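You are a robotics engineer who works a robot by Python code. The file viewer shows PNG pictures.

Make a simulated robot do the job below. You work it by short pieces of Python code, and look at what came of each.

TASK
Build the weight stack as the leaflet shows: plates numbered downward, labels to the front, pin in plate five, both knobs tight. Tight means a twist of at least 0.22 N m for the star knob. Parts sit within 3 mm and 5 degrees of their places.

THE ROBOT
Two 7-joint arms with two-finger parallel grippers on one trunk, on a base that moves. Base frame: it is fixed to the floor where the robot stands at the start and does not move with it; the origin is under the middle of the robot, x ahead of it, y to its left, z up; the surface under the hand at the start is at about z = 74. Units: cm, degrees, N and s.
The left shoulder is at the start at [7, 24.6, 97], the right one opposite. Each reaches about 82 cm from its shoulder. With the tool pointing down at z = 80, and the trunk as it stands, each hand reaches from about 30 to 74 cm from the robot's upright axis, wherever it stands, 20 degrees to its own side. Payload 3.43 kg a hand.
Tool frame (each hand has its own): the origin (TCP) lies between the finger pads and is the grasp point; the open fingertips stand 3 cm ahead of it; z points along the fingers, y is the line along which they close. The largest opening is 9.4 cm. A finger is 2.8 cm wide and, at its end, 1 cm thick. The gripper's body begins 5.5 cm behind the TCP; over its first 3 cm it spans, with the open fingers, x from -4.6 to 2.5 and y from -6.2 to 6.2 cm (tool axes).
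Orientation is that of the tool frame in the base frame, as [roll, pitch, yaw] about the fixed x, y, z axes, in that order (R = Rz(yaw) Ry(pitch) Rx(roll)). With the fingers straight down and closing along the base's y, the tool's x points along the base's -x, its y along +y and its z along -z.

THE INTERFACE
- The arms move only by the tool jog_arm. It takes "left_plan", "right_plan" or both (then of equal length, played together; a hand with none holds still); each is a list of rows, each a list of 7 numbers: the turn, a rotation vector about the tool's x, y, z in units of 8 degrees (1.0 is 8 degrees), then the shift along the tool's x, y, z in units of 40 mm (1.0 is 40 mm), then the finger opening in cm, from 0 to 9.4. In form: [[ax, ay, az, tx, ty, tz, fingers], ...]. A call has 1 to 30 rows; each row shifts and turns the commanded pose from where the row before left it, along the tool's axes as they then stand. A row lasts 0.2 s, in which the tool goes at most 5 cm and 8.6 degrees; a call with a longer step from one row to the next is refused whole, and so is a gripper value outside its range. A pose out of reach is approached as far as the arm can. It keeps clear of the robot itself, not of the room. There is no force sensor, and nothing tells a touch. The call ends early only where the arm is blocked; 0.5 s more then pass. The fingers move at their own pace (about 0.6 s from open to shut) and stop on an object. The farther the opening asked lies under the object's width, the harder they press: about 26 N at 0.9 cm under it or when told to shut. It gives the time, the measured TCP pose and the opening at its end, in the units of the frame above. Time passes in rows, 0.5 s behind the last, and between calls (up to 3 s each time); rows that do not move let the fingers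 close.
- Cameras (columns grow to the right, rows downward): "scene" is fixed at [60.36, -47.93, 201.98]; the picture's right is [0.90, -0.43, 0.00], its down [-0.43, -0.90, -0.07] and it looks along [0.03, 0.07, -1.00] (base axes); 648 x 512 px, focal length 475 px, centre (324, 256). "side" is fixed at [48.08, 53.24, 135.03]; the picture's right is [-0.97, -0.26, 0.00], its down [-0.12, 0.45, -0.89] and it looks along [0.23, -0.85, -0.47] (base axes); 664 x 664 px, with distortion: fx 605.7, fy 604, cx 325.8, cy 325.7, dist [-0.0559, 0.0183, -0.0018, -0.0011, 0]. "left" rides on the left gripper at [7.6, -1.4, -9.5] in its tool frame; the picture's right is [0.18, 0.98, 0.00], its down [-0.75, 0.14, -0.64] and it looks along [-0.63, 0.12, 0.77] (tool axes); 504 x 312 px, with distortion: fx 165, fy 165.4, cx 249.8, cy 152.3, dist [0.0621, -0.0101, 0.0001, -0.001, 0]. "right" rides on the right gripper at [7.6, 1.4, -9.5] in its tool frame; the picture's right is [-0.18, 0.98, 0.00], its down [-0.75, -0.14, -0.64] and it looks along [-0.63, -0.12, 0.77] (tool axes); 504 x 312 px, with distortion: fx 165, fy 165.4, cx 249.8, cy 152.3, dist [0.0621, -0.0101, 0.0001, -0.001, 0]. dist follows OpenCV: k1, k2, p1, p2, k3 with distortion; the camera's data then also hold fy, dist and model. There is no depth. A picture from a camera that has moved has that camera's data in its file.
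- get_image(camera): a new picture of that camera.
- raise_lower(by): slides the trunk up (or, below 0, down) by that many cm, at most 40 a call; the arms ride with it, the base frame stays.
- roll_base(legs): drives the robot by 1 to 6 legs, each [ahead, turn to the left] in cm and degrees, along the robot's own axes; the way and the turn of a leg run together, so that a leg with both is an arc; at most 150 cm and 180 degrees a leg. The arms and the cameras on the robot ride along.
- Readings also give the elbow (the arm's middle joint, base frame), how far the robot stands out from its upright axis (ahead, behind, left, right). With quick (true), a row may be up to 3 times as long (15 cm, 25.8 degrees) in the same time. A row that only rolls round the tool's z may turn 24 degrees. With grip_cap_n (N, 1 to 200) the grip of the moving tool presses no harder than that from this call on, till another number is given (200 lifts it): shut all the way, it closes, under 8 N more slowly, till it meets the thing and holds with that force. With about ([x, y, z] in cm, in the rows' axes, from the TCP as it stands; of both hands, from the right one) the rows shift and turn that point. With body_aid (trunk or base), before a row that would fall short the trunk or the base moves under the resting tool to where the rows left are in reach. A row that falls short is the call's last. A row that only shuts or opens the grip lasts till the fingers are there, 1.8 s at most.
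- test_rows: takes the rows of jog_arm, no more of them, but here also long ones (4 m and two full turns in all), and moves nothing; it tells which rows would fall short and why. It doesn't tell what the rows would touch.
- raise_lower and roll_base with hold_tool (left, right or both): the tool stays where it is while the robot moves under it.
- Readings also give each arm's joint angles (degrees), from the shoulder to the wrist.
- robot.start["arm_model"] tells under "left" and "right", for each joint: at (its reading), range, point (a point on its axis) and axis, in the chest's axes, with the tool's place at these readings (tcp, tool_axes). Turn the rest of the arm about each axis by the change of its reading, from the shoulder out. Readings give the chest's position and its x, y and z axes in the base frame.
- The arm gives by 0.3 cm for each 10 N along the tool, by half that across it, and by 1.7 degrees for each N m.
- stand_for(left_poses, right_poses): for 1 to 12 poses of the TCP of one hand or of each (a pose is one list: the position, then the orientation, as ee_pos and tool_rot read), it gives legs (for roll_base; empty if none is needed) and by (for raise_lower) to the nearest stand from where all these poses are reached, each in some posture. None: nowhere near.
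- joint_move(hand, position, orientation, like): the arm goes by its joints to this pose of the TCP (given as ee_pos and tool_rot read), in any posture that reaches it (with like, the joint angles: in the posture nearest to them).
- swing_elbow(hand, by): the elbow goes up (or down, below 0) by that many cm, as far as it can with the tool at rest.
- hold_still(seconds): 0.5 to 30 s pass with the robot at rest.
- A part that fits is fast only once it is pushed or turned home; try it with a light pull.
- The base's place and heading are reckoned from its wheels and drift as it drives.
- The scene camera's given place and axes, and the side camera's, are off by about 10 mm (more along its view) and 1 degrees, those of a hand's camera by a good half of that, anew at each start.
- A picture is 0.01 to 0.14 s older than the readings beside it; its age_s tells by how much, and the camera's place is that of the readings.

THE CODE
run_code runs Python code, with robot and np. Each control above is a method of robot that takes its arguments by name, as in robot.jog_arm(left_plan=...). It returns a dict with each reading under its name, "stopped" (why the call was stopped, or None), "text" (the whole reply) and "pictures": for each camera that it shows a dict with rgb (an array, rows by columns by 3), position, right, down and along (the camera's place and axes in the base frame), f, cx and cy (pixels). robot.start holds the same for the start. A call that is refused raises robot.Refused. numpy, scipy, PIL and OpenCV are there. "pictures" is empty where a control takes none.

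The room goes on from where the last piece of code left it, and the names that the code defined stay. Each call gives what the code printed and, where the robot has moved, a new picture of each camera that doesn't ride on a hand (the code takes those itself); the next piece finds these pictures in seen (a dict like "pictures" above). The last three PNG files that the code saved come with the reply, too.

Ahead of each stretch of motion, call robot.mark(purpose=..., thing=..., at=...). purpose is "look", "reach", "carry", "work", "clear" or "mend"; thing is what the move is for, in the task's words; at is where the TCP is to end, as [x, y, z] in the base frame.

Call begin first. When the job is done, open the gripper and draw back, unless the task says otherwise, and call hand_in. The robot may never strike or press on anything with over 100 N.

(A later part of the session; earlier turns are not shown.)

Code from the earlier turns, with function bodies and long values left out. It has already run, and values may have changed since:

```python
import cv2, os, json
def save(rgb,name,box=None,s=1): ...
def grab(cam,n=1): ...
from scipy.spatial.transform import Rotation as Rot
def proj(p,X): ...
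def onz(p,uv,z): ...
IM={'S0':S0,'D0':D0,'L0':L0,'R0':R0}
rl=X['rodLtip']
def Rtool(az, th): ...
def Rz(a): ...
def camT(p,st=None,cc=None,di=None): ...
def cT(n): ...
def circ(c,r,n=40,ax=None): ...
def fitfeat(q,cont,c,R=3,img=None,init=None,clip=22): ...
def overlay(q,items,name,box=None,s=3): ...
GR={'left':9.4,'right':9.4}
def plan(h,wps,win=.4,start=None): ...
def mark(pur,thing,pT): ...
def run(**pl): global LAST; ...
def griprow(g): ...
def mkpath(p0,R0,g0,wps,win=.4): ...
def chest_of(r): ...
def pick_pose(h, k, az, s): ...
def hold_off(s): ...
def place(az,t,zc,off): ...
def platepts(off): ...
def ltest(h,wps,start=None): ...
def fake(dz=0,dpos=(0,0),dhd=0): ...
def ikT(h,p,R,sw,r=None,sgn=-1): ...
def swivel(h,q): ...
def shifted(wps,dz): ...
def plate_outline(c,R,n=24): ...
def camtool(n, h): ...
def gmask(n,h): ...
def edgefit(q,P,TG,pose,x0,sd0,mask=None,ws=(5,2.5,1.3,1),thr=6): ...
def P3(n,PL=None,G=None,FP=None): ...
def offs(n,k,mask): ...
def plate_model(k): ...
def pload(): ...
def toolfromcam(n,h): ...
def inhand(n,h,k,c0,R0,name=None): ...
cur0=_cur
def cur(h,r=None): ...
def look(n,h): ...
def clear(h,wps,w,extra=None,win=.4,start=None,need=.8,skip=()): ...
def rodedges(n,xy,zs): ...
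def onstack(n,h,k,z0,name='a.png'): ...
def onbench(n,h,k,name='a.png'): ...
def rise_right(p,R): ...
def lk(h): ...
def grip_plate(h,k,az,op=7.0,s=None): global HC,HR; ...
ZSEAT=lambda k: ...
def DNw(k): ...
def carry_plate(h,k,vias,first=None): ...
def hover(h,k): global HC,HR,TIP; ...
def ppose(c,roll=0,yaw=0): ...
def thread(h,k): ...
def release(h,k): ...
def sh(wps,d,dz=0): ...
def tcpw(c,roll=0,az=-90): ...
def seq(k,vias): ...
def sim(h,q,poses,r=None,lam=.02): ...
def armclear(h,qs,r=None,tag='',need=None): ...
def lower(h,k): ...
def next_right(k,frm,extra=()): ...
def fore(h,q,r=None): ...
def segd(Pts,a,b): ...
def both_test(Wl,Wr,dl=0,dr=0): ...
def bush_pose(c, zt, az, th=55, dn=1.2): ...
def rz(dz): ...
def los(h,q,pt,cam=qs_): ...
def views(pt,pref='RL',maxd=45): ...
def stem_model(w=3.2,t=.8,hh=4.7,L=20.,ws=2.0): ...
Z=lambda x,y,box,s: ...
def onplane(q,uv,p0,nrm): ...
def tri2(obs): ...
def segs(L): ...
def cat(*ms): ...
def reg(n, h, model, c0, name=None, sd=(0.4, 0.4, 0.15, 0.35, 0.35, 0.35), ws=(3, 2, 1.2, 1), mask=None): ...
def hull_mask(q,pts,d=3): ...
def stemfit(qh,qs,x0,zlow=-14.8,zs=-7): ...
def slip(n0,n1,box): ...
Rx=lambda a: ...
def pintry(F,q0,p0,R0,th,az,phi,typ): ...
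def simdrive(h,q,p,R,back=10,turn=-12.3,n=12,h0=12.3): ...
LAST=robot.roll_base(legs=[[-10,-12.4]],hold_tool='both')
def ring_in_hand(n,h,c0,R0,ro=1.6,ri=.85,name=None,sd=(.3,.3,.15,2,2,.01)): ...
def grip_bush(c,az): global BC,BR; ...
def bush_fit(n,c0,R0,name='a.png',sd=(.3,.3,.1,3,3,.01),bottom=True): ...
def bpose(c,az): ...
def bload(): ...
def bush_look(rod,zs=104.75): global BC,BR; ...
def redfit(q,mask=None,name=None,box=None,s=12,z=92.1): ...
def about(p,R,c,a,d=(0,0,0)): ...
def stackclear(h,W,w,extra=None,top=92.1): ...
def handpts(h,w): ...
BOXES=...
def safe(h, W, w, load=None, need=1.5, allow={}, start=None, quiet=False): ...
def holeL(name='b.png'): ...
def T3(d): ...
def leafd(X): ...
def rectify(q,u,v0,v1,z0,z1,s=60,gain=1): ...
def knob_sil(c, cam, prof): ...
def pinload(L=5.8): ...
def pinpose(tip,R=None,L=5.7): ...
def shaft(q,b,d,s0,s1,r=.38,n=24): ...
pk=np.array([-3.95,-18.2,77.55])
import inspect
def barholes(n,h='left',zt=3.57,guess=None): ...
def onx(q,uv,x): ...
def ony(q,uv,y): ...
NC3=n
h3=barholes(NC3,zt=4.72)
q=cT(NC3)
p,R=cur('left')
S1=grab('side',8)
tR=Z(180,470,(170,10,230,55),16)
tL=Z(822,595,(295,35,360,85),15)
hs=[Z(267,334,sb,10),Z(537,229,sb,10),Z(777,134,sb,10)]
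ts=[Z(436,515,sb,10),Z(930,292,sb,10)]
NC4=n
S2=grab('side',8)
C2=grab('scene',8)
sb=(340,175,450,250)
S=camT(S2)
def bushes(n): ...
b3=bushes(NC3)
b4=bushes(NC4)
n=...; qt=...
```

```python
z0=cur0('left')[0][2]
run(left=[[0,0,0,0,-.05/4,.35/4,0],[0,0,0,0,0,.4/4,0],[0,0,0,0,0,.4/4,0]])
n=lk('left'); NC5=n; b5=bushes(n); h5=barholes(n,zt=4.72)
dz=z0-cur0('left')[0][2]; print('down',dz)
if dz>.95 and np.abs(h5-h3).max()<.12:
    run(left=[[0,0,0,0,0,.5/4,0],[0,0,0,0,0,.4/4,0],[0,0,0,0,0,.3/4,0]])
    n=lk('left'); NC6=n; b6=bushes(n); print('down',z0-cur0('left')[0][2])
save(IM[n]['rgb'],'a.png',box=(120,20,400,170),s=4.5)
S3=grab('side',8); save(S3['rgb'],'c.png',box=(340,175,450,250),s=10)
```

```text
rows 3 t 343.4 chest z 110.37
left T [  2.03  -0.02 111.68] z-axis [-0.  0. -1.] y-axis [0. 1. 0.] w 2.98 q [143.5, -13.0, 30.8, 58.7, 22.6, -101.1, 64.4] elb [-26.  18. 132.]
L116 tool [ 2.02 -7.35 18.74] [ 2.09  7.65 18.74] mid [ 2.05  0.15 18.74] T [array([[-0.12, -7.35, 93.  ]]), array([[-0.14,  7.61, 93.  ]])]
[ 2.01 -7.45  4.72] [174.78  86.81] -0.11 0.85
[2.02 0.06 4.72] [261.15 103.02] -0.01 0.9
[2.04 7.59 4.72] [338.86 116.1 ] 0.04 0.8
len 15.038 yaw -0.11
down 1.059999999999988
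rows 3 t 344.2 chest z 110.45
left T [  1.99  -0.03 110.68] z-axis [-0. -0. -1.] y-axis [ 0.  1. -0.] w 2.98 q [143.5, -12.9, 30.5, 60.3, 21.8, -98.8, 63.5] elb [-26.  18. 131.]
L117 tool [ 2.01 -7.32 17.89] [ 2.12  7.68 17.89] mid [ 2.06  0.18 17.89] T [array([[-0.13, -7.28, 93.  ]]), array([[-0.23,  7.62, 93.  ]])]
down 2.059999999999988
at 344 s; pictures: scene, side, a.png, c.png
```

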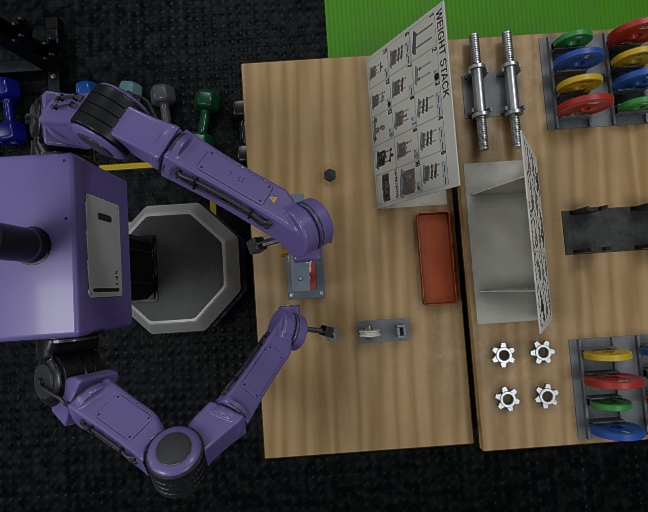

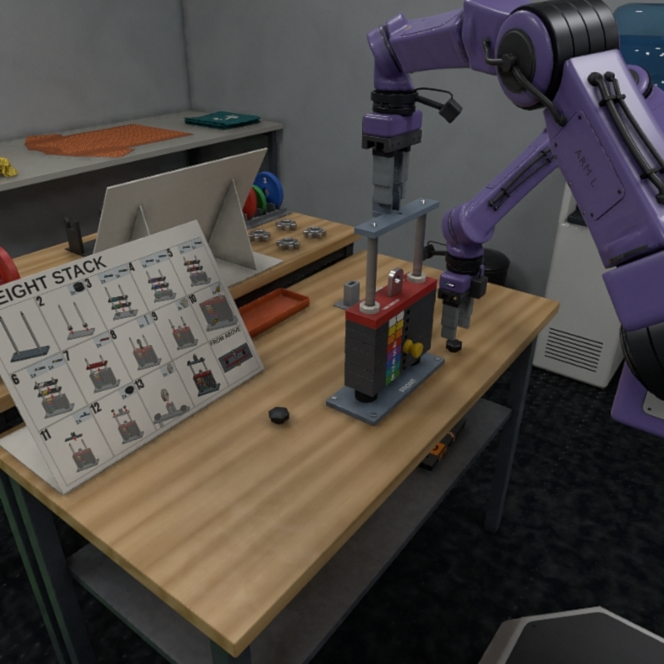

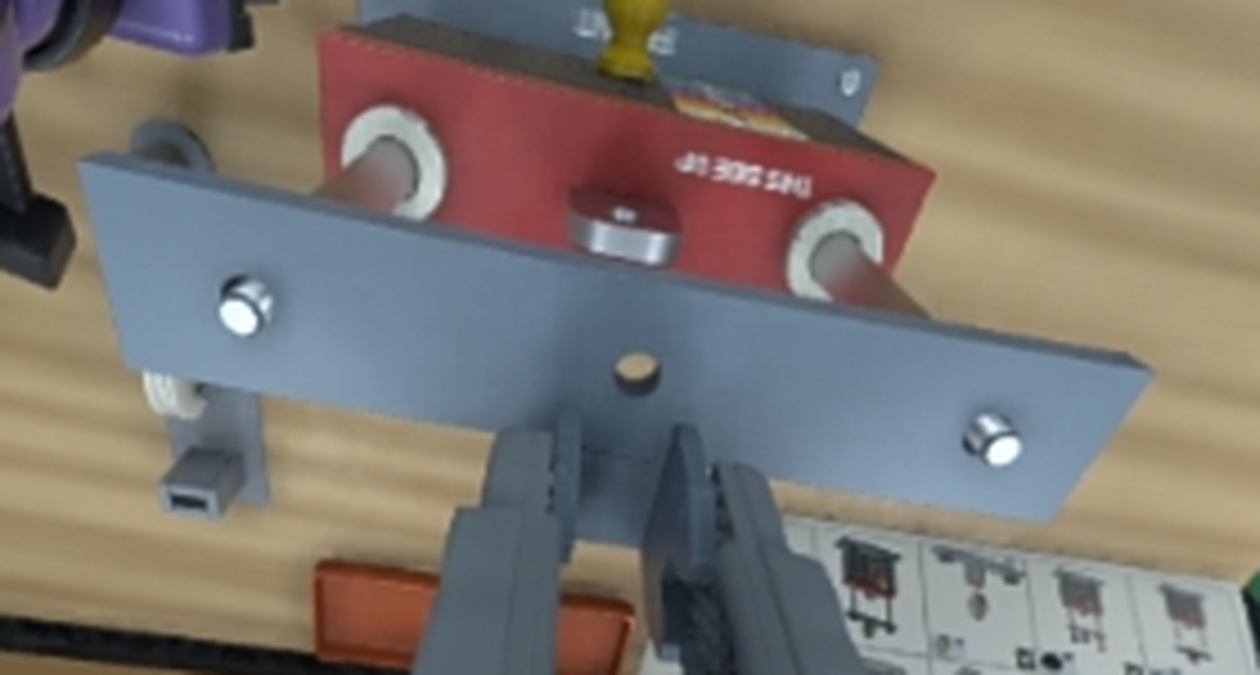

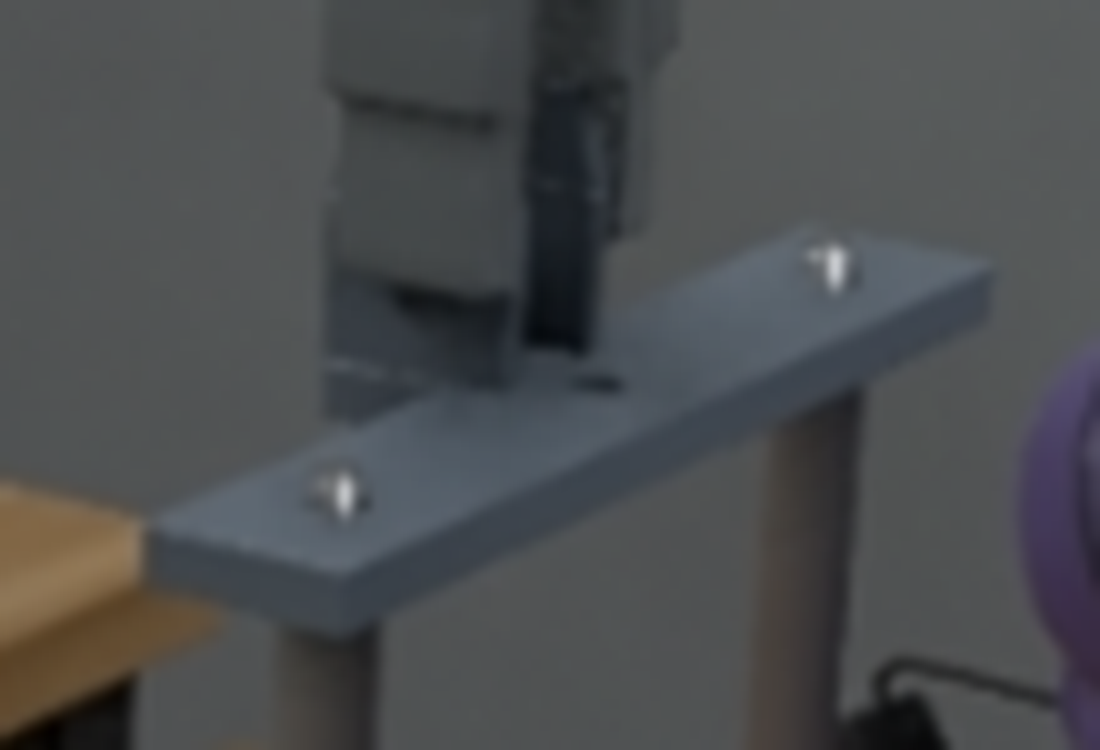

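```python
n=lk('right'); NK1=n; print(n); q=cT(n); uv=proj(q,np.array([-3.95,-18.2,75.6]))[0]; print(uv)
kb=(int(uv[0])-35,int(uv[1])-30,int(uv[0])+35,int(uv[1])+30)
im=np.clip((IM[n]['rgb']/255.)**.55*255,0,255); save(im,'a.png',box=kb,s=14)
def topview(q,c,z,half=3,s=120,gam=.55):
    U,V=np.meshgrid(np.linspace(c[0]+half,c[0]-half,int(2*half*s)),np.linspace(c[1]+half,c[1]-half,int(2*half*s)),indexing='ij')
    uv=proj(q,np.c_[U.ravel(),V.ravel(),np.full(U.size,z)]).reshape(*U.shape,2).astype(np.float32)
    im=cv2.remap(q['rgb'],uv[...,0],uv[...,1],cv2.INTER_CUBIC); im=np.clip((im/255.)**gam*255,0,255).astype(np.uint8)
    m=im.shape[0]//2; im[m,::6]=(0,255,0); im[::6,m]=(0,255,0); return im
save(topview(q,[-3.95,-18.2],75.63),'b.png')
C=camT(grab('scene',10)); save(np.hstack([topview(C,[8.52,20.42],75.63,s=80),topview(cT('L114'),[8.52,20.42],75.63,s=80)]),'c.png')
S=camT(S3); print('centre hole',onplane(S,Z(598,383,sb,10),np.zeros(3),np.array([0,1.,0])))
```

```text
R118
[247.1  115.92]
centre hole [ -0.1    0.   106.09]
at 344 s; pictures: a.png, b.png, c.png
```

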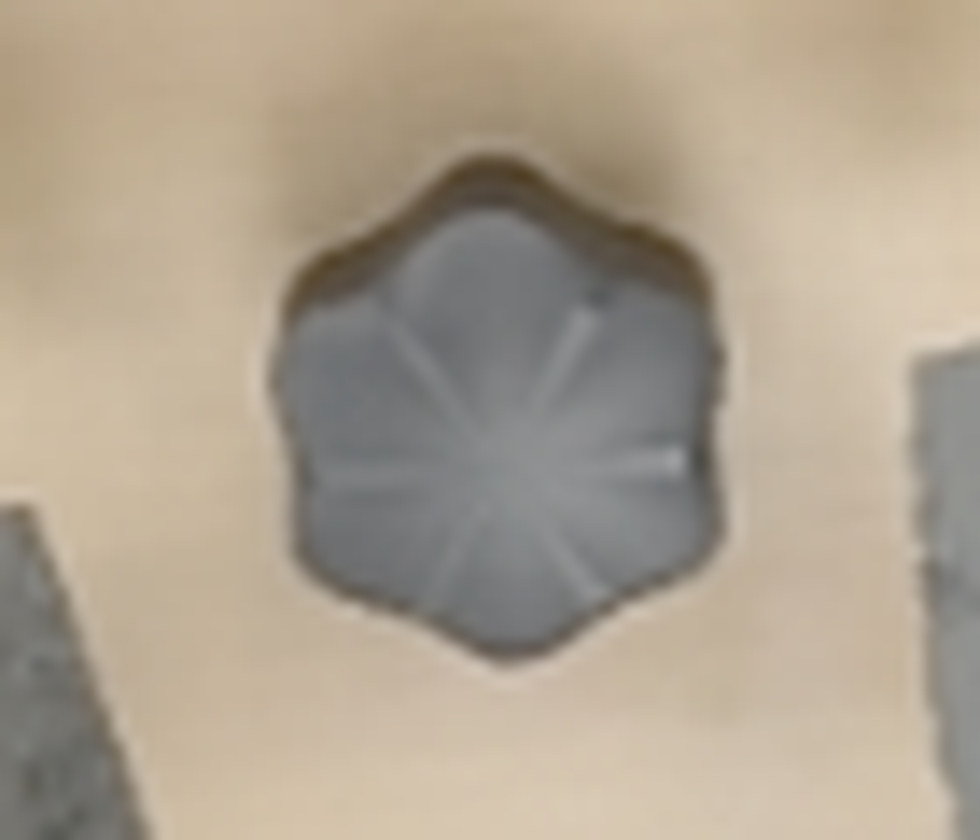

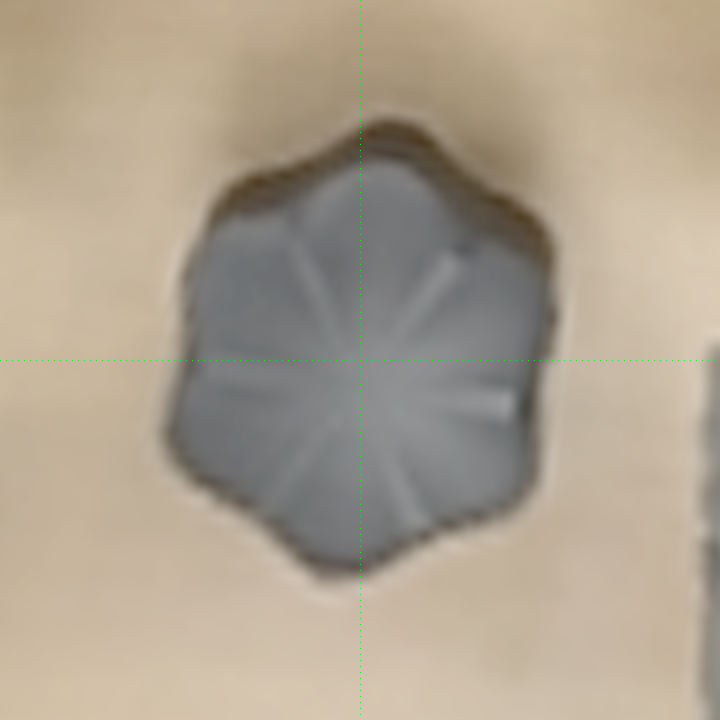

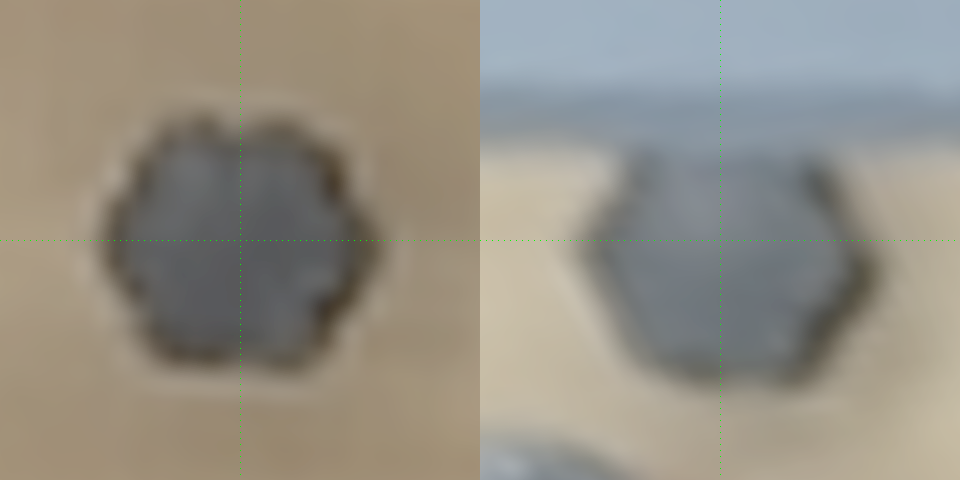

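```python
def lobes(c,az,z,r0=1.6,a=.12,n=72):
    t=np.linspace(0,2*np.pi,n,endpoint=False); r=r0+a*np.cos(6*t); P=np.c_[c[0]+r*np.cos(t+np.radians(az)),c[1]+r*np.sin(t+np.radians(az)),np.full(n,z)]
    tg=np.roll(P,-1,0)-np.roll(P,1,0); return P,tg/np.linalg.norm(tg,axis=1)[:,None]
S=camT(grab('side',16)); Sg=dict(S); Sg['rgb']=np.clip((S['rgb']/255.)**.45*255,0,255).astype(np.uint8)
kL=[8.52,20.42]; kR=[-3.95,-18.2]
overlay(Sg,[(proj(S,lobes(kL,27,75.63)[0]),'lime'),(proj(S,lobes(kL,27,74.7)[0]),'red'),(proj(S,circ(np.array(kL+[74.]),.8)[0]),'cyan')],'a.png',box=(261,398,297,432),s=26)
overlay(Sg,[(proj(S,lobes(kR,-5,75.63)[0]),'lime'),(proj(S,lobes(kR,-5,74.7)[0]),'red'),(proj(S,circ(np.array(kR+[74.]),.8)[0]),'cyan')],'b.png',box=(438,330,470,360),s=28)
print(views(np.array(kR+[75.6]))); print(views(np.array(kL+[75.6])))
```

```text
[('R0', 31.9, array([268., 122.]), array([-19., -25., 103.])), ('L7', 22.5, array([342., 105.]), array([-1., -2., 91.])), ('R8', 38.8, array([429., 210.]), array([ 18., -47.,  90.])), ('R25', 38.7, array([429., 210.]), array([ 18., -47.,  90.])), ('R26', 37.5, array([452., 231.]), array([ 18., -47.,  87.])), ('R43', 43.6, array([496., 207.]), array([ 26., -47.,  90.])), ('L58', 36.5, array([215., 163.]), array([ -3.,   7., 102.])), ('R69', 40.8, array([147.,  58.]), array([ -7.,   1., 111.])), ('R70', 35.7, array([129.,  66.]), array([ -7.,   2., 105.])), ('R71', 35.5, array([133.,  66.]), array([ -8.,   1., 105.])), ('R72', 24.1, array([323.,  10.]), array([  7., -36.,  87.])), ('R74', 24.1, array([323.,  11.]), array([  7., -36.,  87.])), ('R76', 24.1, array([325.,   9.]), array([  7., -36.,  87.])), ('R83', 24.1, array([323.,   9.]), array([  7., -36.,  87.])), ('R86', 24.0, array([325.,   9.]), array([  7., -36.,  87.])), ('R88', 23.7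, array([333.,   3.]), array([  8., -35.,  87.])), ('R90', 24.1, array([324.,  11.]), array([  7., -36.,  87.])), ('R99', 24.1, array([324.,  11.]), array([  7., -36.,  87.])), ('R100', 22.1, array([325.,  62.]), array([  7., -36.,  82.])), ('R101', 22.2, array([326.,  62.]), array([  7., -36.,  82.])), ('R102', 28.2, array([414.,  29.]), array([-13.,  -1.,  96.])), ('R103', 27.7, array([413.,  53.]), array([-10.,  -1.,  97.])), ('R104', 27.2, array([413.,  78.]), array([-8., -2., 97.])), ('R105', 27.0, array([416., 100.]), array([-5., -1., 97.])), ('R106', 26.9, array([414., 100.]), array([-5., -1., 97.])), ('R107', 27.0, array([413., 105.]), array([-5., -2., 97.])), ('R108', 16.8, array([247., 116.]), array([  4., -20.,  90.])), ('R118', 16.8, array([247., 116.]), array([  4., -20.,  91.]))]
[('L2', 30.7, array([162.,  46.]), array([-9., 35., 96.])), ('L3', 25.5, array([153.,  37.]), array([-8., 32., 91.])), ('L4', 25.4, array([178.,  47.]), array([-6., 32., 93.])), ('L5', 23.3, array([163.,  16.]), array([-7., 31., 90.])), ('L8', 24.0, array([132.,  71.]), array([-7., 26., 93.])), ('L9', 21.8, array([109.,  44.]), array([-8., 25., 90.])), ('L11', 18.6, array([ 77., 272.]), array([ 1., 13., 91.])), ('R6', 42.8, array([236., 160.]), array([ -2.,  -7., 106.])), ('R46', 37.0, array([230., 183.]), array([-3., -6., 99.])), ('R52', 38.3, array([232., 177.]), array([ -3.,  -7., 100.])), ('R62', 40.6, array([234., 166.]), array([ -3.,  -7., 104.])), ('R63', 40.4, array([234., 167.]), array([ -3.,  -7., 103.])), ('R69', 43.4, array([353.,  85.]), array([ -7.,   1., 111.])), ('R70', 38.4, array([368.,  97.]), array([ -7.,   2., 105.])), ('R71', 38.4, array([374.,  98.]), array([ -8.,   1., 105.])), ('L73', 30.9, array([315.,  69.]), array([  0.,  28., 104.])), ('L75', 31.0, array([315.,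  69.]), array([  0.,  28., 104.])), ('L77', 30.9, array([316.,  70.]), array([  0.,  28., 104.])), ('L78', 22.3, array([295.,  86.]), array([-3., 26., 94.])), ('L79', 19.9, array([306.,  70.]), array([-4., 26., 91.])), ('L82', 43.1, array([ 79., 119.]), array([ -3.,  -5., 108.])), ('L84', 42.3, array([ 73., 114.]), array([ -3.,  -5., 107.])), ('L85', 42.3, array([ 76., 115.]), array([ -3.,  -5., 108.])), ('L87', 32.8, array([227.,  81.]), array([ -6.,  18., 105.])), ('L89', 34.3, array([240.,  90.]), array([ -6.,  19., 106.])), ('L91', 27.9, array([201.,  53.]), array([ 14.,  14., 102.])), ('L92', 20.1, array([248.,  97.]), array([-0., 21., 94.])), ('L93', 17.4, array([253.,  83.]), array([-0., 21., 91.])), ('L96', 36.0, array([183., 103.]), array([ -3.,   9., 108.])), ('L97', 36.0, array([182., 103.]), array([ -3.,   9., 108.])), ('L98', 22.5, array([233., 150.]), array([23., 21., 93.])), ('R103', 35.7, array([66.,  9.]), array([-10.,  -1.,  97.])), ('R104', 34.6, array([73., 32.]), array([-8., -2., 97.])), ('R105', 33.4, array([78., 52.]), array([-5., -1., 97.])), ('R106', 33.4, array([76., 51.]), array([-5., -1., 97.])), ('R107', 33.4, array([78., 55.]), array([-5., -2., 97.])), ('L109', 22.5, array([234., 150.]), array([23., 21., 93.])), ('L110', 19.0, array([230., 176.]), array([23., 21., 88.]))]
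at 344 s; pictures: a.png, b.png
```

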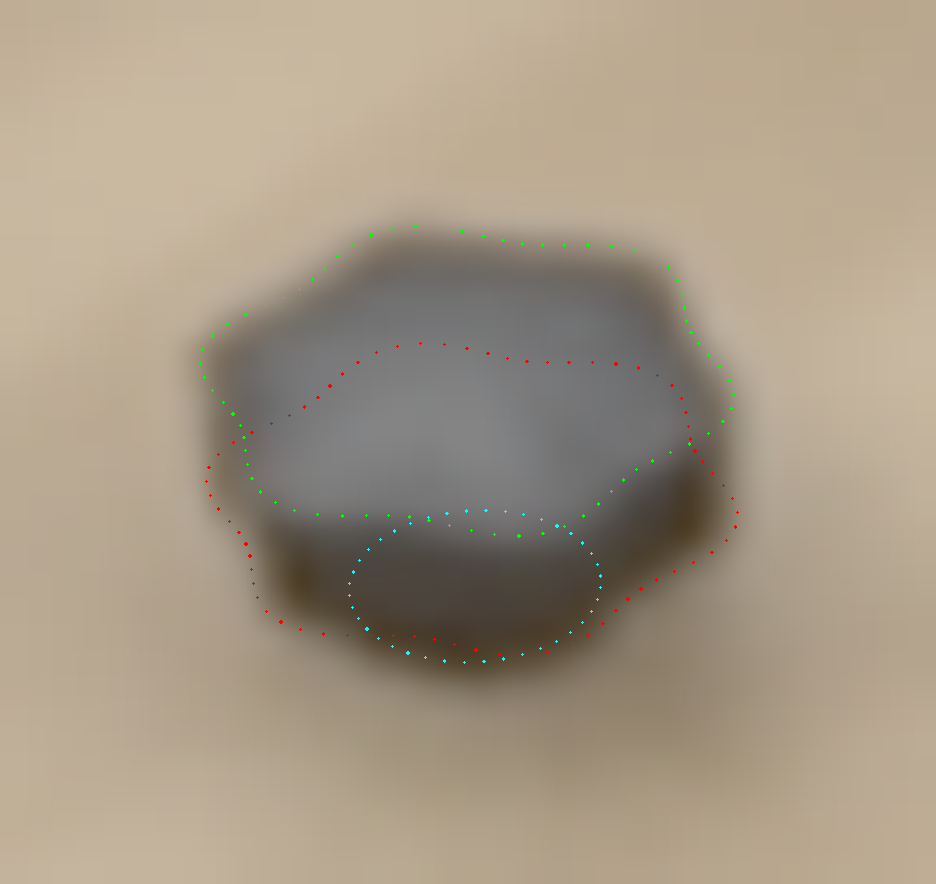

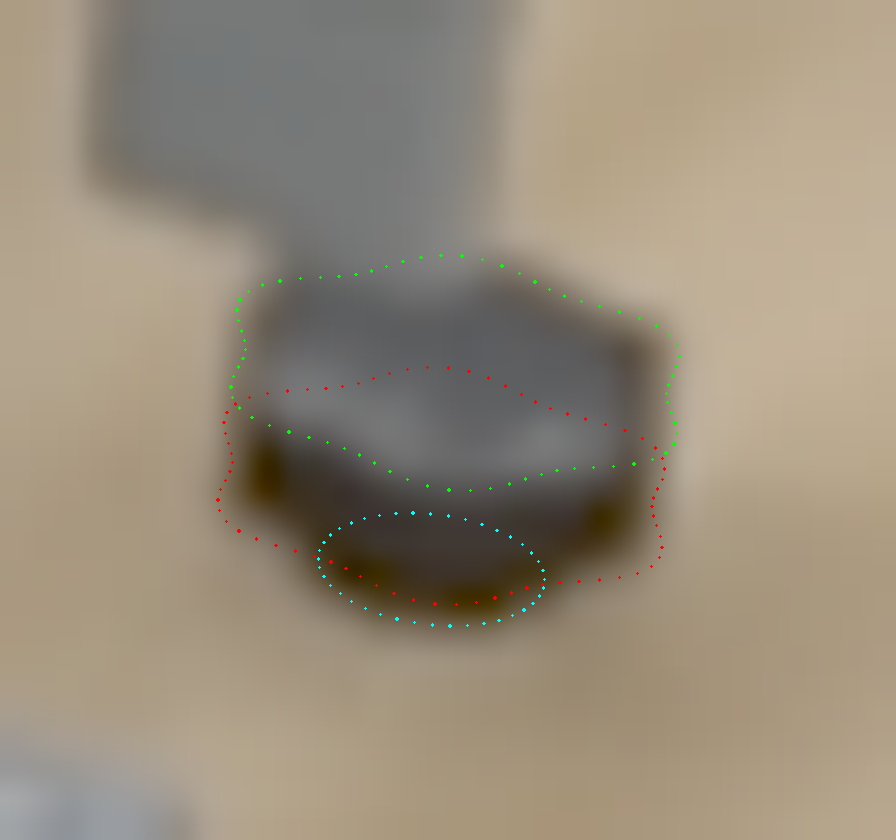

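```python
def knobfit(n,h,c0,az0,mask=None,tag='a.png',tool=False,hh=.8):
    # c0: rim centre; in table frame, or in the tool frame (z then points down)
    q=camtool(n,h) if tool else cT(n); sg=-1 if tool else 1
    P0,T0=lobes([0,0],0,0.,r0=1.58,a=.12,n=96); d=(q['position']-np.array(c0))[:2]; d/=np.linalg.norm(d); d=Rz(-az0)[:2,:2]@d
    near=(P0[:,:2]@d)>.5; far=(P0[:,:2]@d)<.3
    P=np.vstack([P0[far]-[0,0,.05*sg],P0[near]-[0,0,hh*sg]]); TG=np.vstack([T0[far],T0[near]])
    pose=lambda x:(np.array(c0)+[x[0],x[1],0],Rz(az0+x[2]))
    x,c,R,e,st=edgefit(q,P,TG,pose,np.zeros(3),np.array([.5,.5,10]),mask,ws=(3,2,1.2,1))
    uv=proj(q,c)[0]; qg=dict(q); qg['rgb']=np.clip((q['rgb']/255.)**.6*255,0,255).astype(np.uint8)
    if tag: overlay(qg,[(proj(q,P@R.T+c),'lime'),(e,'red')],tag,box=(int(uv[0])-40,int(uv[1])-32,int(uv[0])+40,int(uv[1])+32),s=12)
    print(n,'knob',c.round(2),'az',round(az0+x[2],1),st); return c,az0+x[2]
cK,aK=knobfit(NK1,'right',[-4,-18.2,75.6],-5)
pr,Rr=cur('right'); print(pr,Rot.from_matrix(Rtool(0,0).T@Rr).as_rotvec(degrees=True),'tool',Rr.T@(cK-pr))
knobfit('L92','left',[8.5,20.4,75.6],27,tag='b.png'); knobfit('L93','left',[8.5,20.4,75.6],27,tag='c.png');
```

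```text
R118 knob [ -3.95 -18.23  75.6 ] az -6.9 (64, 0.08)
[ -3.86 -18.22  81.03] [0.21 0.13 0.06] tool [-0.1   0.03  5.43]
L92 knob [ 8.61 20.55 75.6 ] az 27.8 (85, 0.27)
L93 knob [ 8.49 20.5  75.6 ] az 27.3 (64, 0.18)
at 344 s; pictures: a.png, b.png, c.png
```

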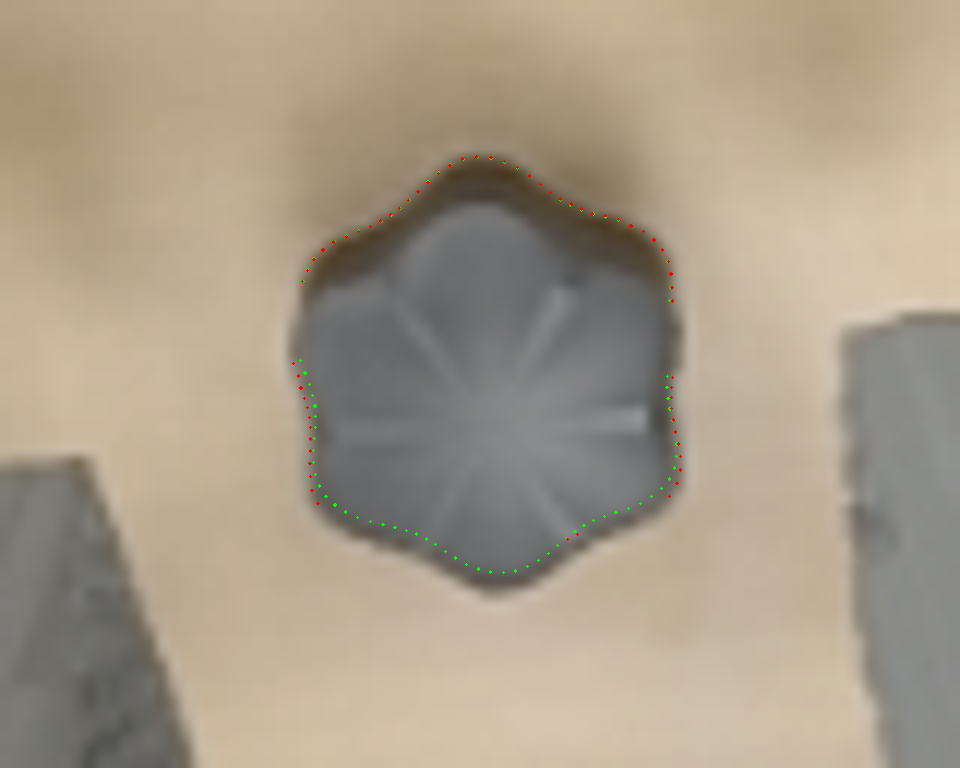

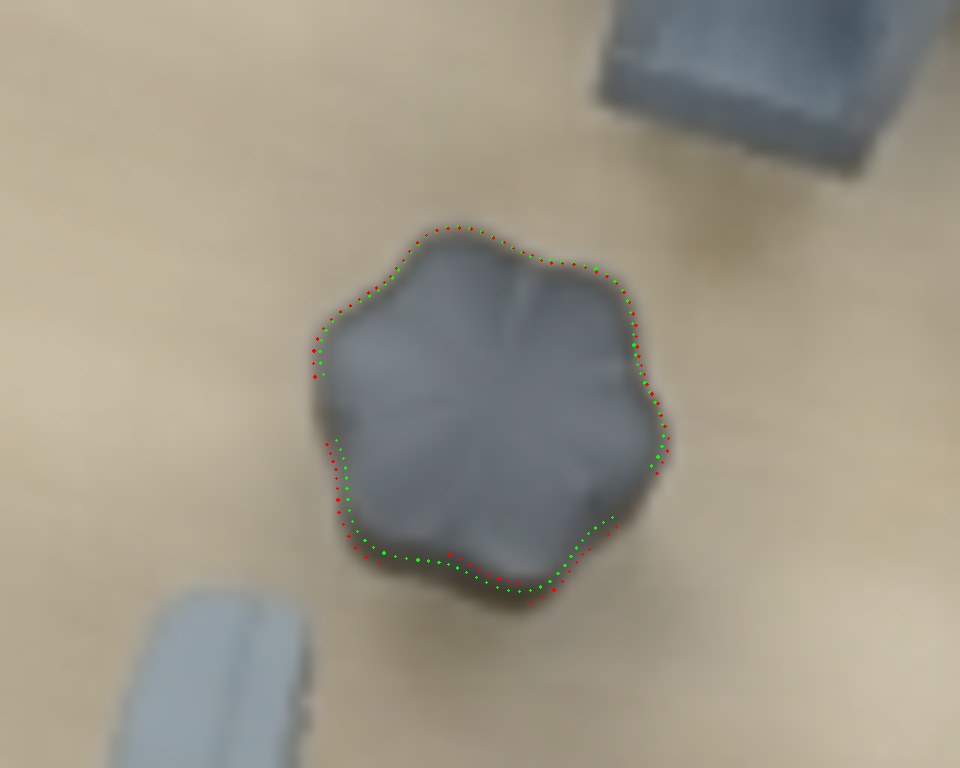

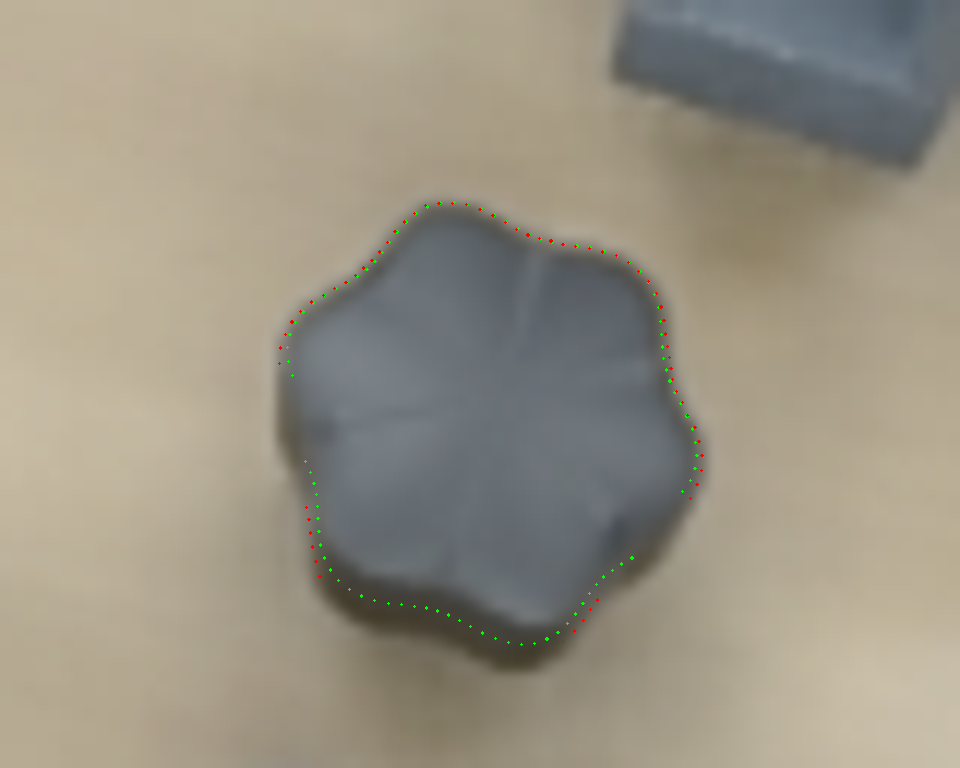

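```python
def knobfit(n,h,c0,az0,mask=None,tag='a.png',tool=False,hh=1.0,r0=1.63):
    q=camtool(n,h) if tool else cT(n); sg=-1 if tool else 1
    P0,T0=lobes([0,0],0,0.,r0=r0,a=.115,n=96); d=(q['position']-np.array(c0))[:2]; d/=np.linalg.norm(d); d=Rz(-az0)[:2,:2]@d
    near=(P0[:,:2]@d)>.5; far=(P0[:,:2]@d)<.1
    P=np.vstack([P0[far]-[0,0,.05*sg],P0[near]-[0,0,hh*sg]]); TG=np.vstack([T0[far],T0[near]])
    pose=lambda x:(np.array(c0)+[x[0],x[1],0],Rz(az0+x[2]))
    x,c,R,e,st=edgefit(q,P,TG,pose,np.zeros(3),np.array([.5,.5,10]),mask,ws=(3.5,2.5,2,1.5))
    uv=proj(q,c)[0]; qg=dict(q); qg['rgb']=np.clip((q['rgb']/255.)**.6*255,0,255).astype(np.uint8)
    if tag: overlay(qg,[(proj(q,P@R.T+c),'lime'),(e,'red')],tag,box=(int(uv[0])-40,int(uv[1])-32,int(uv[0])+40,int(uv[1])+32),s=10)
    print(n,'knob',c.round(2),'az',round(az0+x[2],1),st); return c,az0+x[2]
cK,aK=knobfit(NK1,'right',[-4,-18.2,75.6],-6)
print('tool',Rr.T@(cK-pr))
knobfit('L92','left',[8.5,20.4,75.6],27,tag=None); knobfit('L93','left',[8.5,20.4,75.6],27,tag='c.png');
BOXES['bar']=([-1.7,-9.9,105],[1.7,9.9,106.1]); BOXES['fork']=([.8,-1.5,105],[4.3,1.5,110.45])
pl_,Rl_=cur('left'); qL=np.array(LAST['left_joint angles']); qR=np.array(LAST['right_joint angles'])
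for azg in(147.5,207.5):
    WL=[(pl_+[0,0,4.3],Rl_,None,10),(np.array([5,8,115.5]),Rtool(180,0),5.0,22),(np.array([9,20.5,110]),Rtool((180+azg)/2,0),None,22),(np.array([9,21,97]),Rtool(azg,0),None,22),(np.array([8.52,20.45,81.1]),Rtool(azg,0),None,16)]
    g=GR['left']; GR['left']=4.4
    try: safe('left',WL,5.0,need=0.)
    except Exception as e: print(e)
    ltest('left',WL); ps,gs=mkpath(pl_,Rl_,4.4,WL); qs=sim('left',qL,ps); armclear('left',qs); print(len(ps)); GR['left']=g
```

```text
R118 knob [ -4.09 -18.2   75.6 ] az -6.8 (88, 0.14)
tool [-0.24 -0.    5.43]
L92 knob [ 8.54 20.55 75.6 ] az 26.8 (88, 0.15)
L93 knob [ 8.41 20.5  75.6 ] az 27.2 (88, 0.16)
gaps {'fingers-bar': (1.68, 0), 'fingers-fork': (0.0, 3), 'fingers-knobL': (2.4, 17)}
left every row is in reach
 arm {} joint margin [ 26.  10. 116.  53. 139.  56. 106.] end q [113.  10.  22.  70. -16. -59.   6.] elb [-17.  29. 119.]
18
gaps {'fingers-bar': (1.68, 0), 'fingers-fork': (0.0, 3), 'camera-stack': (2.55, 17), 'fingers-knobL': (2.4, 17)}
left every row is in reach
 arm {} joint margin [ 26.  10. 116.  53. 139.  56. 106.] end q [116.   1.  10.  70.   2. -56.  55.] elb [-18.  26. 121.]
18
at 344 s; pictures: scene, side, a.png, c.png
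```

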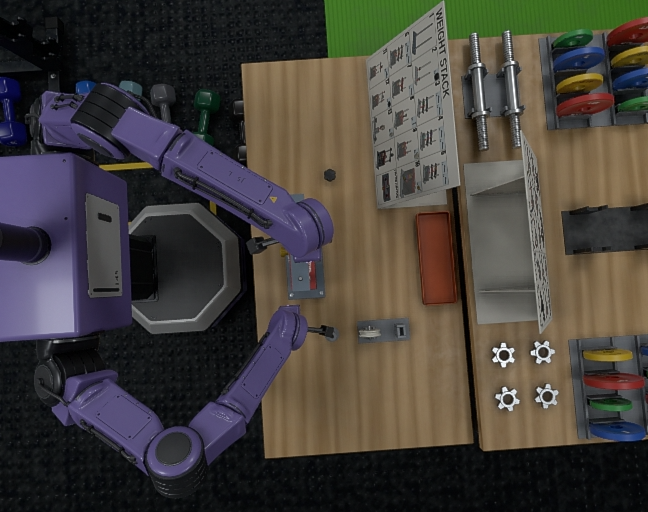

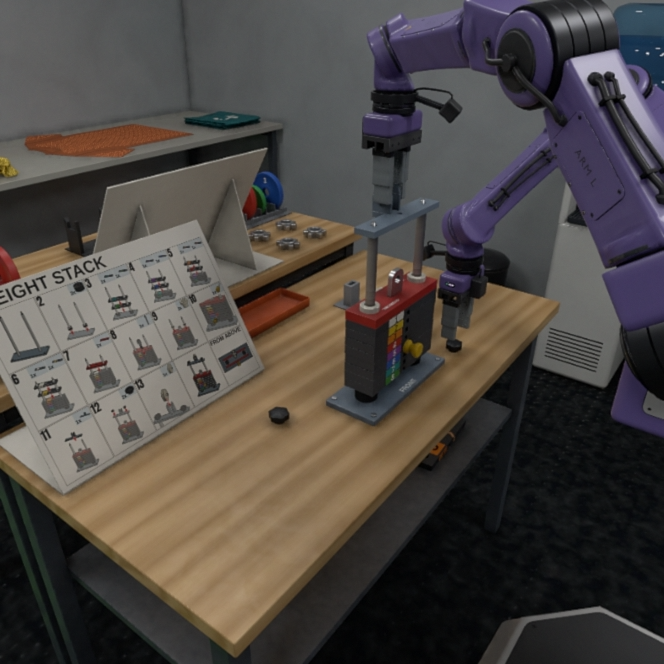

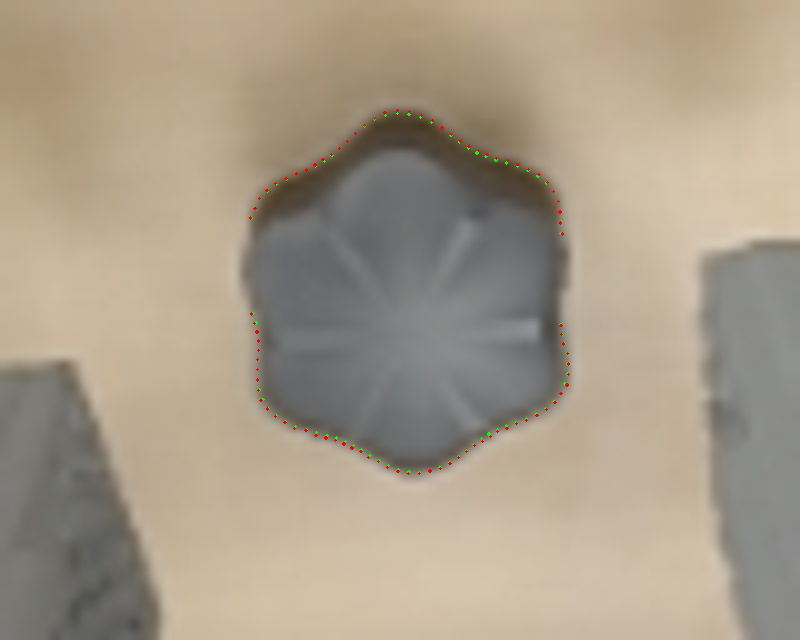

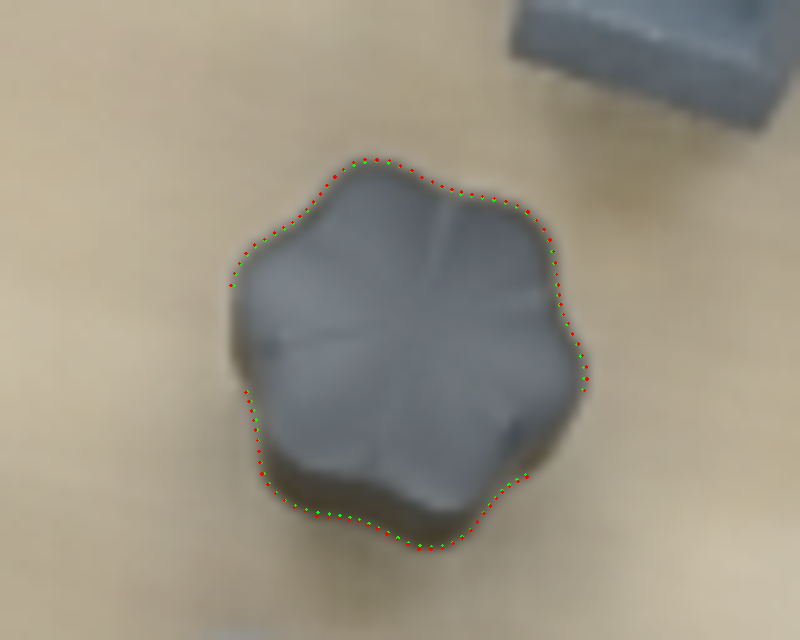

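```python
azg=207.3
WL=[(pl_+[.2,0,2.2],Rl_,None,8),(np.array([4.5,0,115.]),Rtool(180,0),None,14),(np.array([8,9,115]),Rtool(183,0),5.0,22),(np.array([9.5,21,109]),Rtool(193,0),None,22),(np.array([9.2,21.2,96]),Rtool(azg,0),None,22),(np.array([8.52,20.48,81.2]),Rtool(azg,0),None,15)]
GR['left']=4.4
safe('left',WL,4.4,need=1.5,allow={'fingers-fork':.5})
assert ltest('left',WL); ps,gs=mkpath(pl_,Rl_,4.4,WL); armclear('left',sim('left',qL,ps),need=1.5)
pk=np.array([-3.99,-18.2,77.58]); WR=[(pk,Rtool(-6.8,0),None,4)]
kb_=BOXES.pop('knobR'); safe('right',WR,5.,need=1.5,allow={'fingers-table':.4})
mark('clear','crossbar',WL[1][0])
run(left=griprow(4.4))
n=lk('left'); NC7=n
rl=plan('left',WL,start=(pl_+[0,0,-.25],Rl_)); rr=plan('right',WR); rr=[[0.]*6+[5.]]*(len(rl)-len(rr))+rr
mark('reach','star knobs',WL[-1][0])
run(left=rl,right=rr)
NKL0=lk('left'); NK2=lk('right')
cK,aK=knobfit(NK2,'right',[-3.99,-18.2,75.8],-6.8,tag='a.png'); pr,Rr=cur('right'); print('tool',Rr.T@(cK-pr))
cL,aL=knobfit(NKL0,'left',[8.52,20.48,75.8],27.3,tag='b.png'); pl_,Rl_=cur('left'); print('tool',Rl_.T@(cL-pl_))
S4=grab('side',8); save(S4['rgb'],'c.png',box=(340,175,450,250),s=10)
```

```text
gaps {'fingers-bar': (1.66, 0), 'fingers-fork': (0.0, 3), 'camera-stack': (2.61, 19), 'fingers-knobL': (2.5, 17)}
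Traceback (most recent call last):
  File "code177", line 4, in <module>
    safe('left',WL,4.4,need=1.5,allow={'fingers-fork':.5})
    ~~~~^^^^^^^^^^^^^^^^^^^^^^^^^^^^^^^^^^^^^^^^^^^^^^^^^^
RuntimeError: too close: {'fingers-fork': (0.0, 3)}
at 344 s; pictures: none, as the robot has not moved
```

```python
ps,gs=mkpath(pl_,Rl_,4.4,WL)
for (p_,R_),g in list(zip(ps,gs))[:7]: print(p_.round(2),g)
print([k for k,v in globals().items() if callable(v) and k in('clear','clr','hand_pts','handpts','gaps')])
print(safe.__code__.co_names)
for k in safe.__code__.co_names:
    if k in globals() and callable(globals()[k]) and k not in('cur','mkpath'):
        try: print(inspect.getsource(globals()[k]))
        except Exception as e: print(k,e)
```

```text
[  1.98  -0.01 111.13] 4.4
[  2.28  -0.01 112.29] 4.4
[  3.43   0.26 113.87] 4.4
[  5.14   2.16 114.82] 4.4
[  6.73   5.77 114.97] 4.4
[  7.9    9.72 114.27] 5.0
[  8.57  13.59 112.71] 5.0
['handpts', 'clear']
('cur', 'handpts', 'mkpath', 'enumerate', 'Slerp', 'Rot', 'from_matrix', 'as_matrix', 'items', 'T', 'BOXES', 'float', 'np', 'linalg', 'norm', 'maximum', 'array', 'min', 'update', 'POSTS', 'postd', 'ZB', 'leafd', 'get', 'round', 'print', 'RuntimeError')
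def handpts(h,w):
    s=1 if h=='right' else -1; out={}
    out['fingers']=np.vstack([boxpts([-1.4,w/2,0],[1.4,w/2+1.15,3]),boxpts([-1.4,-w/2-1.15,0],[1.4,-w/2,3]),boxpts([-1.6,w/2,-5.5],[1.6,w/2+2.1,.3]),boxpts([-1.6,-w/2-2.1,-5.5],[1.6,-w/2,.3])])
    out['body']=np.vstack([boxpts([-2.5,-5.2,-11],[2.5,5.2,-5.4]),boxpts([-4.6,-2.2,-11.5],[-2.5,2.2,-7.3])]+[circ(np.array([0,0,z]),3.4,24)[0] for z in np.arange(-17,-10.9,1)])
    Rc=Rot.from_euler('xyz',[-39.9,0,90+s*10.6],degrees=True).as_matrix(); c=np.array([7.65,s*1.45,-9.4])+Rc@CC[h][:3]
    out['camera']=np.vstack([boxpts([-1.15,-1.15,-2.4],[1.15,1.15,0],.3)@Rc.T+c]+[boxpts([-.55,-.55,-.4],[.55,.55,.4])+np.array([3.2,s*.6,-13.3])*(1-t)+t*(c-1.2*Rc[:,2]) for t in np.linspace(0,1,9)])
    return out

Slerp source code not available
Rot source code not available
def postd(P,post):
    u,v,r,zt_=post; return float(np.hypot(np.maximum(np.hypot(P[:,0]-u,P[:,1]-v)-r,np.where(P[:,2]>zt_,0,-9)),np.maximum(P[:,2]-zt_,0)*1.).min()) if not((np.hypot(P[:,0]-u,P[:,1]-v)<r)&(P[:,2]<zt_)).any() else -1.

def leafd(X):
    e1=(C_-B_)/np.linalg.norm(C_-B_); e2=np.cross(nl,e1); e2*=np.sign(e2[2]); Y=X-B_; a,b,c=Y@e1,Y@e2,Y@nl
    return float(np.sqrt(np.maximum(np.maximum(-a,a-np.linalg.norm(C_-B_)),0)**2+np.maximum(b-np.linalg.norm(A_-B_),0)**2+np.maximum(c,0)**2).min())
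at 344 s; pictures: none, as the robot has not moved
```

```python
WL=[(pl_+[.2,0,2.2],Rl_,None,8),(np.array([5.8,0,115.3]),Rtool(180,0),None,10),(np.array([8.5,9,115]),Rtool(183,0),5.0,20),(np.array([9.5,21,109]),Rtool(193,0),None,22),(np.array([9.2,21.2,96]),Rtool(azg,0),None,22),(np.array([8.52,20.48,81.2]),Rtool(azg,0),None,15)]
GR['left']=4.4
safe('left',WL,4.4,need=1.5,allow={'fingers-fork':.55})
assert ltest('left',WL); ps,gs=mkpath(pl_,Rl_,4.4,WL); armclear('left',sim('left',qL,ps),need=1.5)
pk=np.array([-3.99,-18.2,77.58]); WR=[(pk,Rtool(-6.8,0),None,4)]
kb_=BOXES.pop('knobR'); safe('right',WR,5.,need=1.5,allow={'fingers-table':.4})
mark('clear','crossbar',WL[1][0])
run(left=griprow(4.4))
n=lk('left'); NC7=n
rl=plan('left',WL,start=(pl_+[0,0,-.25],Rl_)); rr=plan('right',WR); rr=[[0.]*6+[5.]]*(len(rl)-len(rr))+rr
mark('reach','star knobs',WL[-1][0])
run(left=rl,right=rr)
NKL0=lk('left'); NK2=lk('right')
cK,aK=knobfit(NK2,'right',[-3.99,-18.2,75.8],-6.8,tag='a.png'); pr,Rr=cur('right'); print('tool',Rr.T@(cK-pr))
cL,aL=knobfit(NKL0,'left',[8.52,20.48,75.8],27.3,tag='b.png'); pl_,Rl_=cur('left'); print('tool',Rl_.T@(cL-pl_))
S4=grab('side',8); save(S4['rgb'],'c.png',box=(340,175,450,250),s=10)
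```

```text
gaps {'fingers-bar': (1.67, 0), 'fingers-fork': (0.35, 4), 'camera-stack': (2.61, 20), 'fingers-knobL': (2.5, 18)}
Traceback (most recent call last):
  File "code179", line 3, in <module>
    safe('left',WL,4.4,need=1.5,allow={'fingers-fork':.55})
    ~~~~^^^^^^^^^^^^^^^^^^^^^^^^^^^^^^^^^^^^^^^^^^^^^^^^^^^
RuntimeError: too close: {'fingers-fork': (0.35, 4)}
at 344 s; pictures: none, as the robot has not moved
```

```python
WL=[(pl_+[.2,0,2.2],Rl_,None,8),(np.array([5.,0,115.]),Rtool(180,0),None,12),(np.array([7,.6,115.6]),Rtool(180,0),None,12),(np.array([9,9,115]),Rtool(183,0),5.0,20),(np.array([9.5,21,109]),Rtool(193,0),None,22),(np.array([9.2,21.2,96]),Rtool(azg,0),None,22),(np.array([8.52,20.48,81.2]),Rtool(azg,0),None,15)]
GR['left']=4.4
safe('left',WL,4.4,need=1.5,allow={'fingers-fork':.55})
assert ltest('left',WL); ps,gs=mkpath(pl_,Rl_,4.4,WL); armclear('left',sim('left',qL,ps),need=1.5)
pk=np.array([-3.99,-18.2,77.58]); WR=[(pk,Rtool(-6.8,0),None,4)]
kb_=BOXES.pop('knobR'); safe('right',WR,5.,need=1.5,allow={'fingers-table':.4})
mark('clear','crossbar',WL[1][0])
run(left=griprow(4.4))
n=lk('left'); NC7=n
rl=plan('left',WL,start=(pl_+[0,0,-.25],Rl_)); rr=plan('right',WR); rr=[[0.]*6+[5.]]*(len(rl)-len(rr))+rr
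mark('reach','star knobs',WL[-1][0])
run(left=rl,right=rr)
NKL0=lk('left'); NK2=lk('right')
cK,aK=knobfit(NK2,'right',[-3.99,-18.2,75.8],-6.8,tag='a.png'); pr,Rr=cur('right'); print('tool',Rr.T@(cK-pr))
cL,aL=knobfit(NKL0,'left',[8.52,20.48,75.8],27.3,tag='b.png'); pl_,Rl_=cur('left'); print('tool',Rl_.T@(cL-pl_))
S4=grab('side',8); save(S4['rgb'],'c.png',box=(340,175,450,250),s=10)
```

```text
gaps {'fingers-bar': (1.67, 0), 'fingers-fork': (0.44, 4), 'camera-stack': (2.61, 20), 'fingers-knobL': (2.5, 18)}
Traceback (most recent call last):
  File "code180", line 3, in <module>
    safe('left',WL,4.4,need=1.5,allow={'fingers-fork':.55})
    ~~~~^^^^^^^^^^^^^^^^^^^^^^^^^^^^^^^^^^^^^^^^^^^^^^^^^^^
RuntimeError: too close: {'fingers-fork': (0.44, 4)}
at 344 s; pictures: none, as the robot has not moved
```

```python
ps,gs=mkpath(pl_,Rl_,4.4,WL); HP=handpts('left',4.4)['fingers']; lo,hi=map(np.array,BOXES['fork'])
for (p_,R_),g in list(zip(ps,gs))[:7]:
    X=HP@R_.T+p_; print(p_.round(2),g,np.linalg.norm(np.maximum(np.maximum(lo-X,X-hi),0),axis=1).min().round(2))
```

```text
[  1.98  -0.01 111.13] 4.4 0.69
[  2.28  -0.01 112.26] 4.4 0.69
[  3.41   0.   113.74] 4.4 0.76
[  5.3    0.29 114.9 ] 4.4 1.51
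[  6.96   1.98 115.38] 4.4 2.31
[  8.11   5.26 115.26] 4.4 3.11
[  8.81   9.13 114.51] 5.0 5.46
at 344 s; pictures: none, as the robot has not moved
```

```python
WL=[(pl_+[.2,0,2.4],Rl_,None,8),(np.array([4.6,0,115.4]),Rtool(180,0),None,10),(np.array([7,.6,116]),Rtool(180,0),None,12),(np.array([9,9,115]),Rtool(183,0),5.0,20),(np.array([9.5,21,109]),Rtool(193,0),None,22),(np.array([9.2,21.2,96]),Rtool(azg,0),None,22),(np.array([8.52,20.48,81.2]),Rtool(azg,0),None,15)]
GR['left']=4.4
safe('left',WL,4.4,need=1.5,allow={'fingers-fork':.4})
assert ltest('left',WL); ps,gs=mkpath(pl_,Rl_,4.4,WL); armclear('left',sim('left',qL,ps),need=1.5)
pk=np.array([-3.99,-18.2,77.58]); WR=[(pk,Rtool(-6.8,0),None,4)]
kb_=BOXES.pop('knobR'); safe('right',WR,5.,need=1.5,allow={'fingers-table':.4})
mark('clear','crossbar',WL[1][0])
run(left=griprow(4.4))
n=lk('left'); NC7=n
rl=plan('left',WL,start=(pl_+[0,0,-.25],Rl_)); rr=plan('right',WR); rr=[[0.]*6+[5.]]*(len(rl)-len(rr))+rr
mark('reach','star knobs',WL[-1][0])
run(left=rl,right=rr)
NKL0=lk('left'); NK2=lk('right')
cK,aK=knobfit(NK2,'right',[-3.99,-18.2,75.8],-6.8,tag='a.png'); pr,Rr=cur('right'); print('tool',Rr.T@(cK-pr))
cL,aL=knobfit(NKL0,'left',[8.52,20.48,75.8],27.3,tag='b.png'); pl_,Rl_=cur('left'); print('tool',Rl_.T@(cL-pl_))
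S4=grab('side',8); save(S4['rgb'],'c.png',box=(340,175,450,250),s=10)
```

```text
gaps {'fingers-bar': (1.66, 0), 'fingers-fork': (0.66, 4), 'camera-stack': (2.61, 21), 'fingers-knobL': (2.5, 19)}
left every row is in reach
 arm {} joint margin [ 26.   7. 116.  25. 135.  38.  99.] end q [116.   2.  11.  70.   0. -56.  56.] elb [-18.  26. 121.]
gaps {'body-stack': (2.95, 1), 'fingers-base': (1.91, 8), 'fingers-table': (0.58, 6)}
rows 1 t 345.5 chest z 110.44
left T [  2.05  -0.06 110.34] z-axis [-0. -0. -1.] y-axis [ 0.  1. -0.] w 4.41 q [143.3, -13.0, 30.4, 60.6, 21.5, -98.2, 63.2] elb [-26.  18. 131.]
rows 20 t 350.0 chest z 110.44
left T [ 8.66 20.28 81.09] z-axis [-0. -0. -1.] y-axis [-0.46  0.89 -0.  ] w 5.02 q [115.6, 1.4, 11.3, 69.0, 0.4, -55.9, 55.6] elb [-17.  26. 120.]
right T [ -3.98 -18.2   77.44] z-axis [-0. -0. -1.] y-axis [-0.12 -0.99  0.  ] w 5.05 q [116.7, 27.8, 31.4, 102.8, -55.8, -50.9, -106.5] elb [-20. -36. 120.]
R121 knob [ -4.07 -18.1   75.8 ] az -7.1 (88, 0.08)
tool [-0.08  0.01  1.73]
L120 knob [ 8.46 20.56 75.8 ] az 27.1 (89, 0.16)
tool [0.13 0.34 5.24]
at 350 s; pictures: scene, side, a.png, b.png, c.png
```

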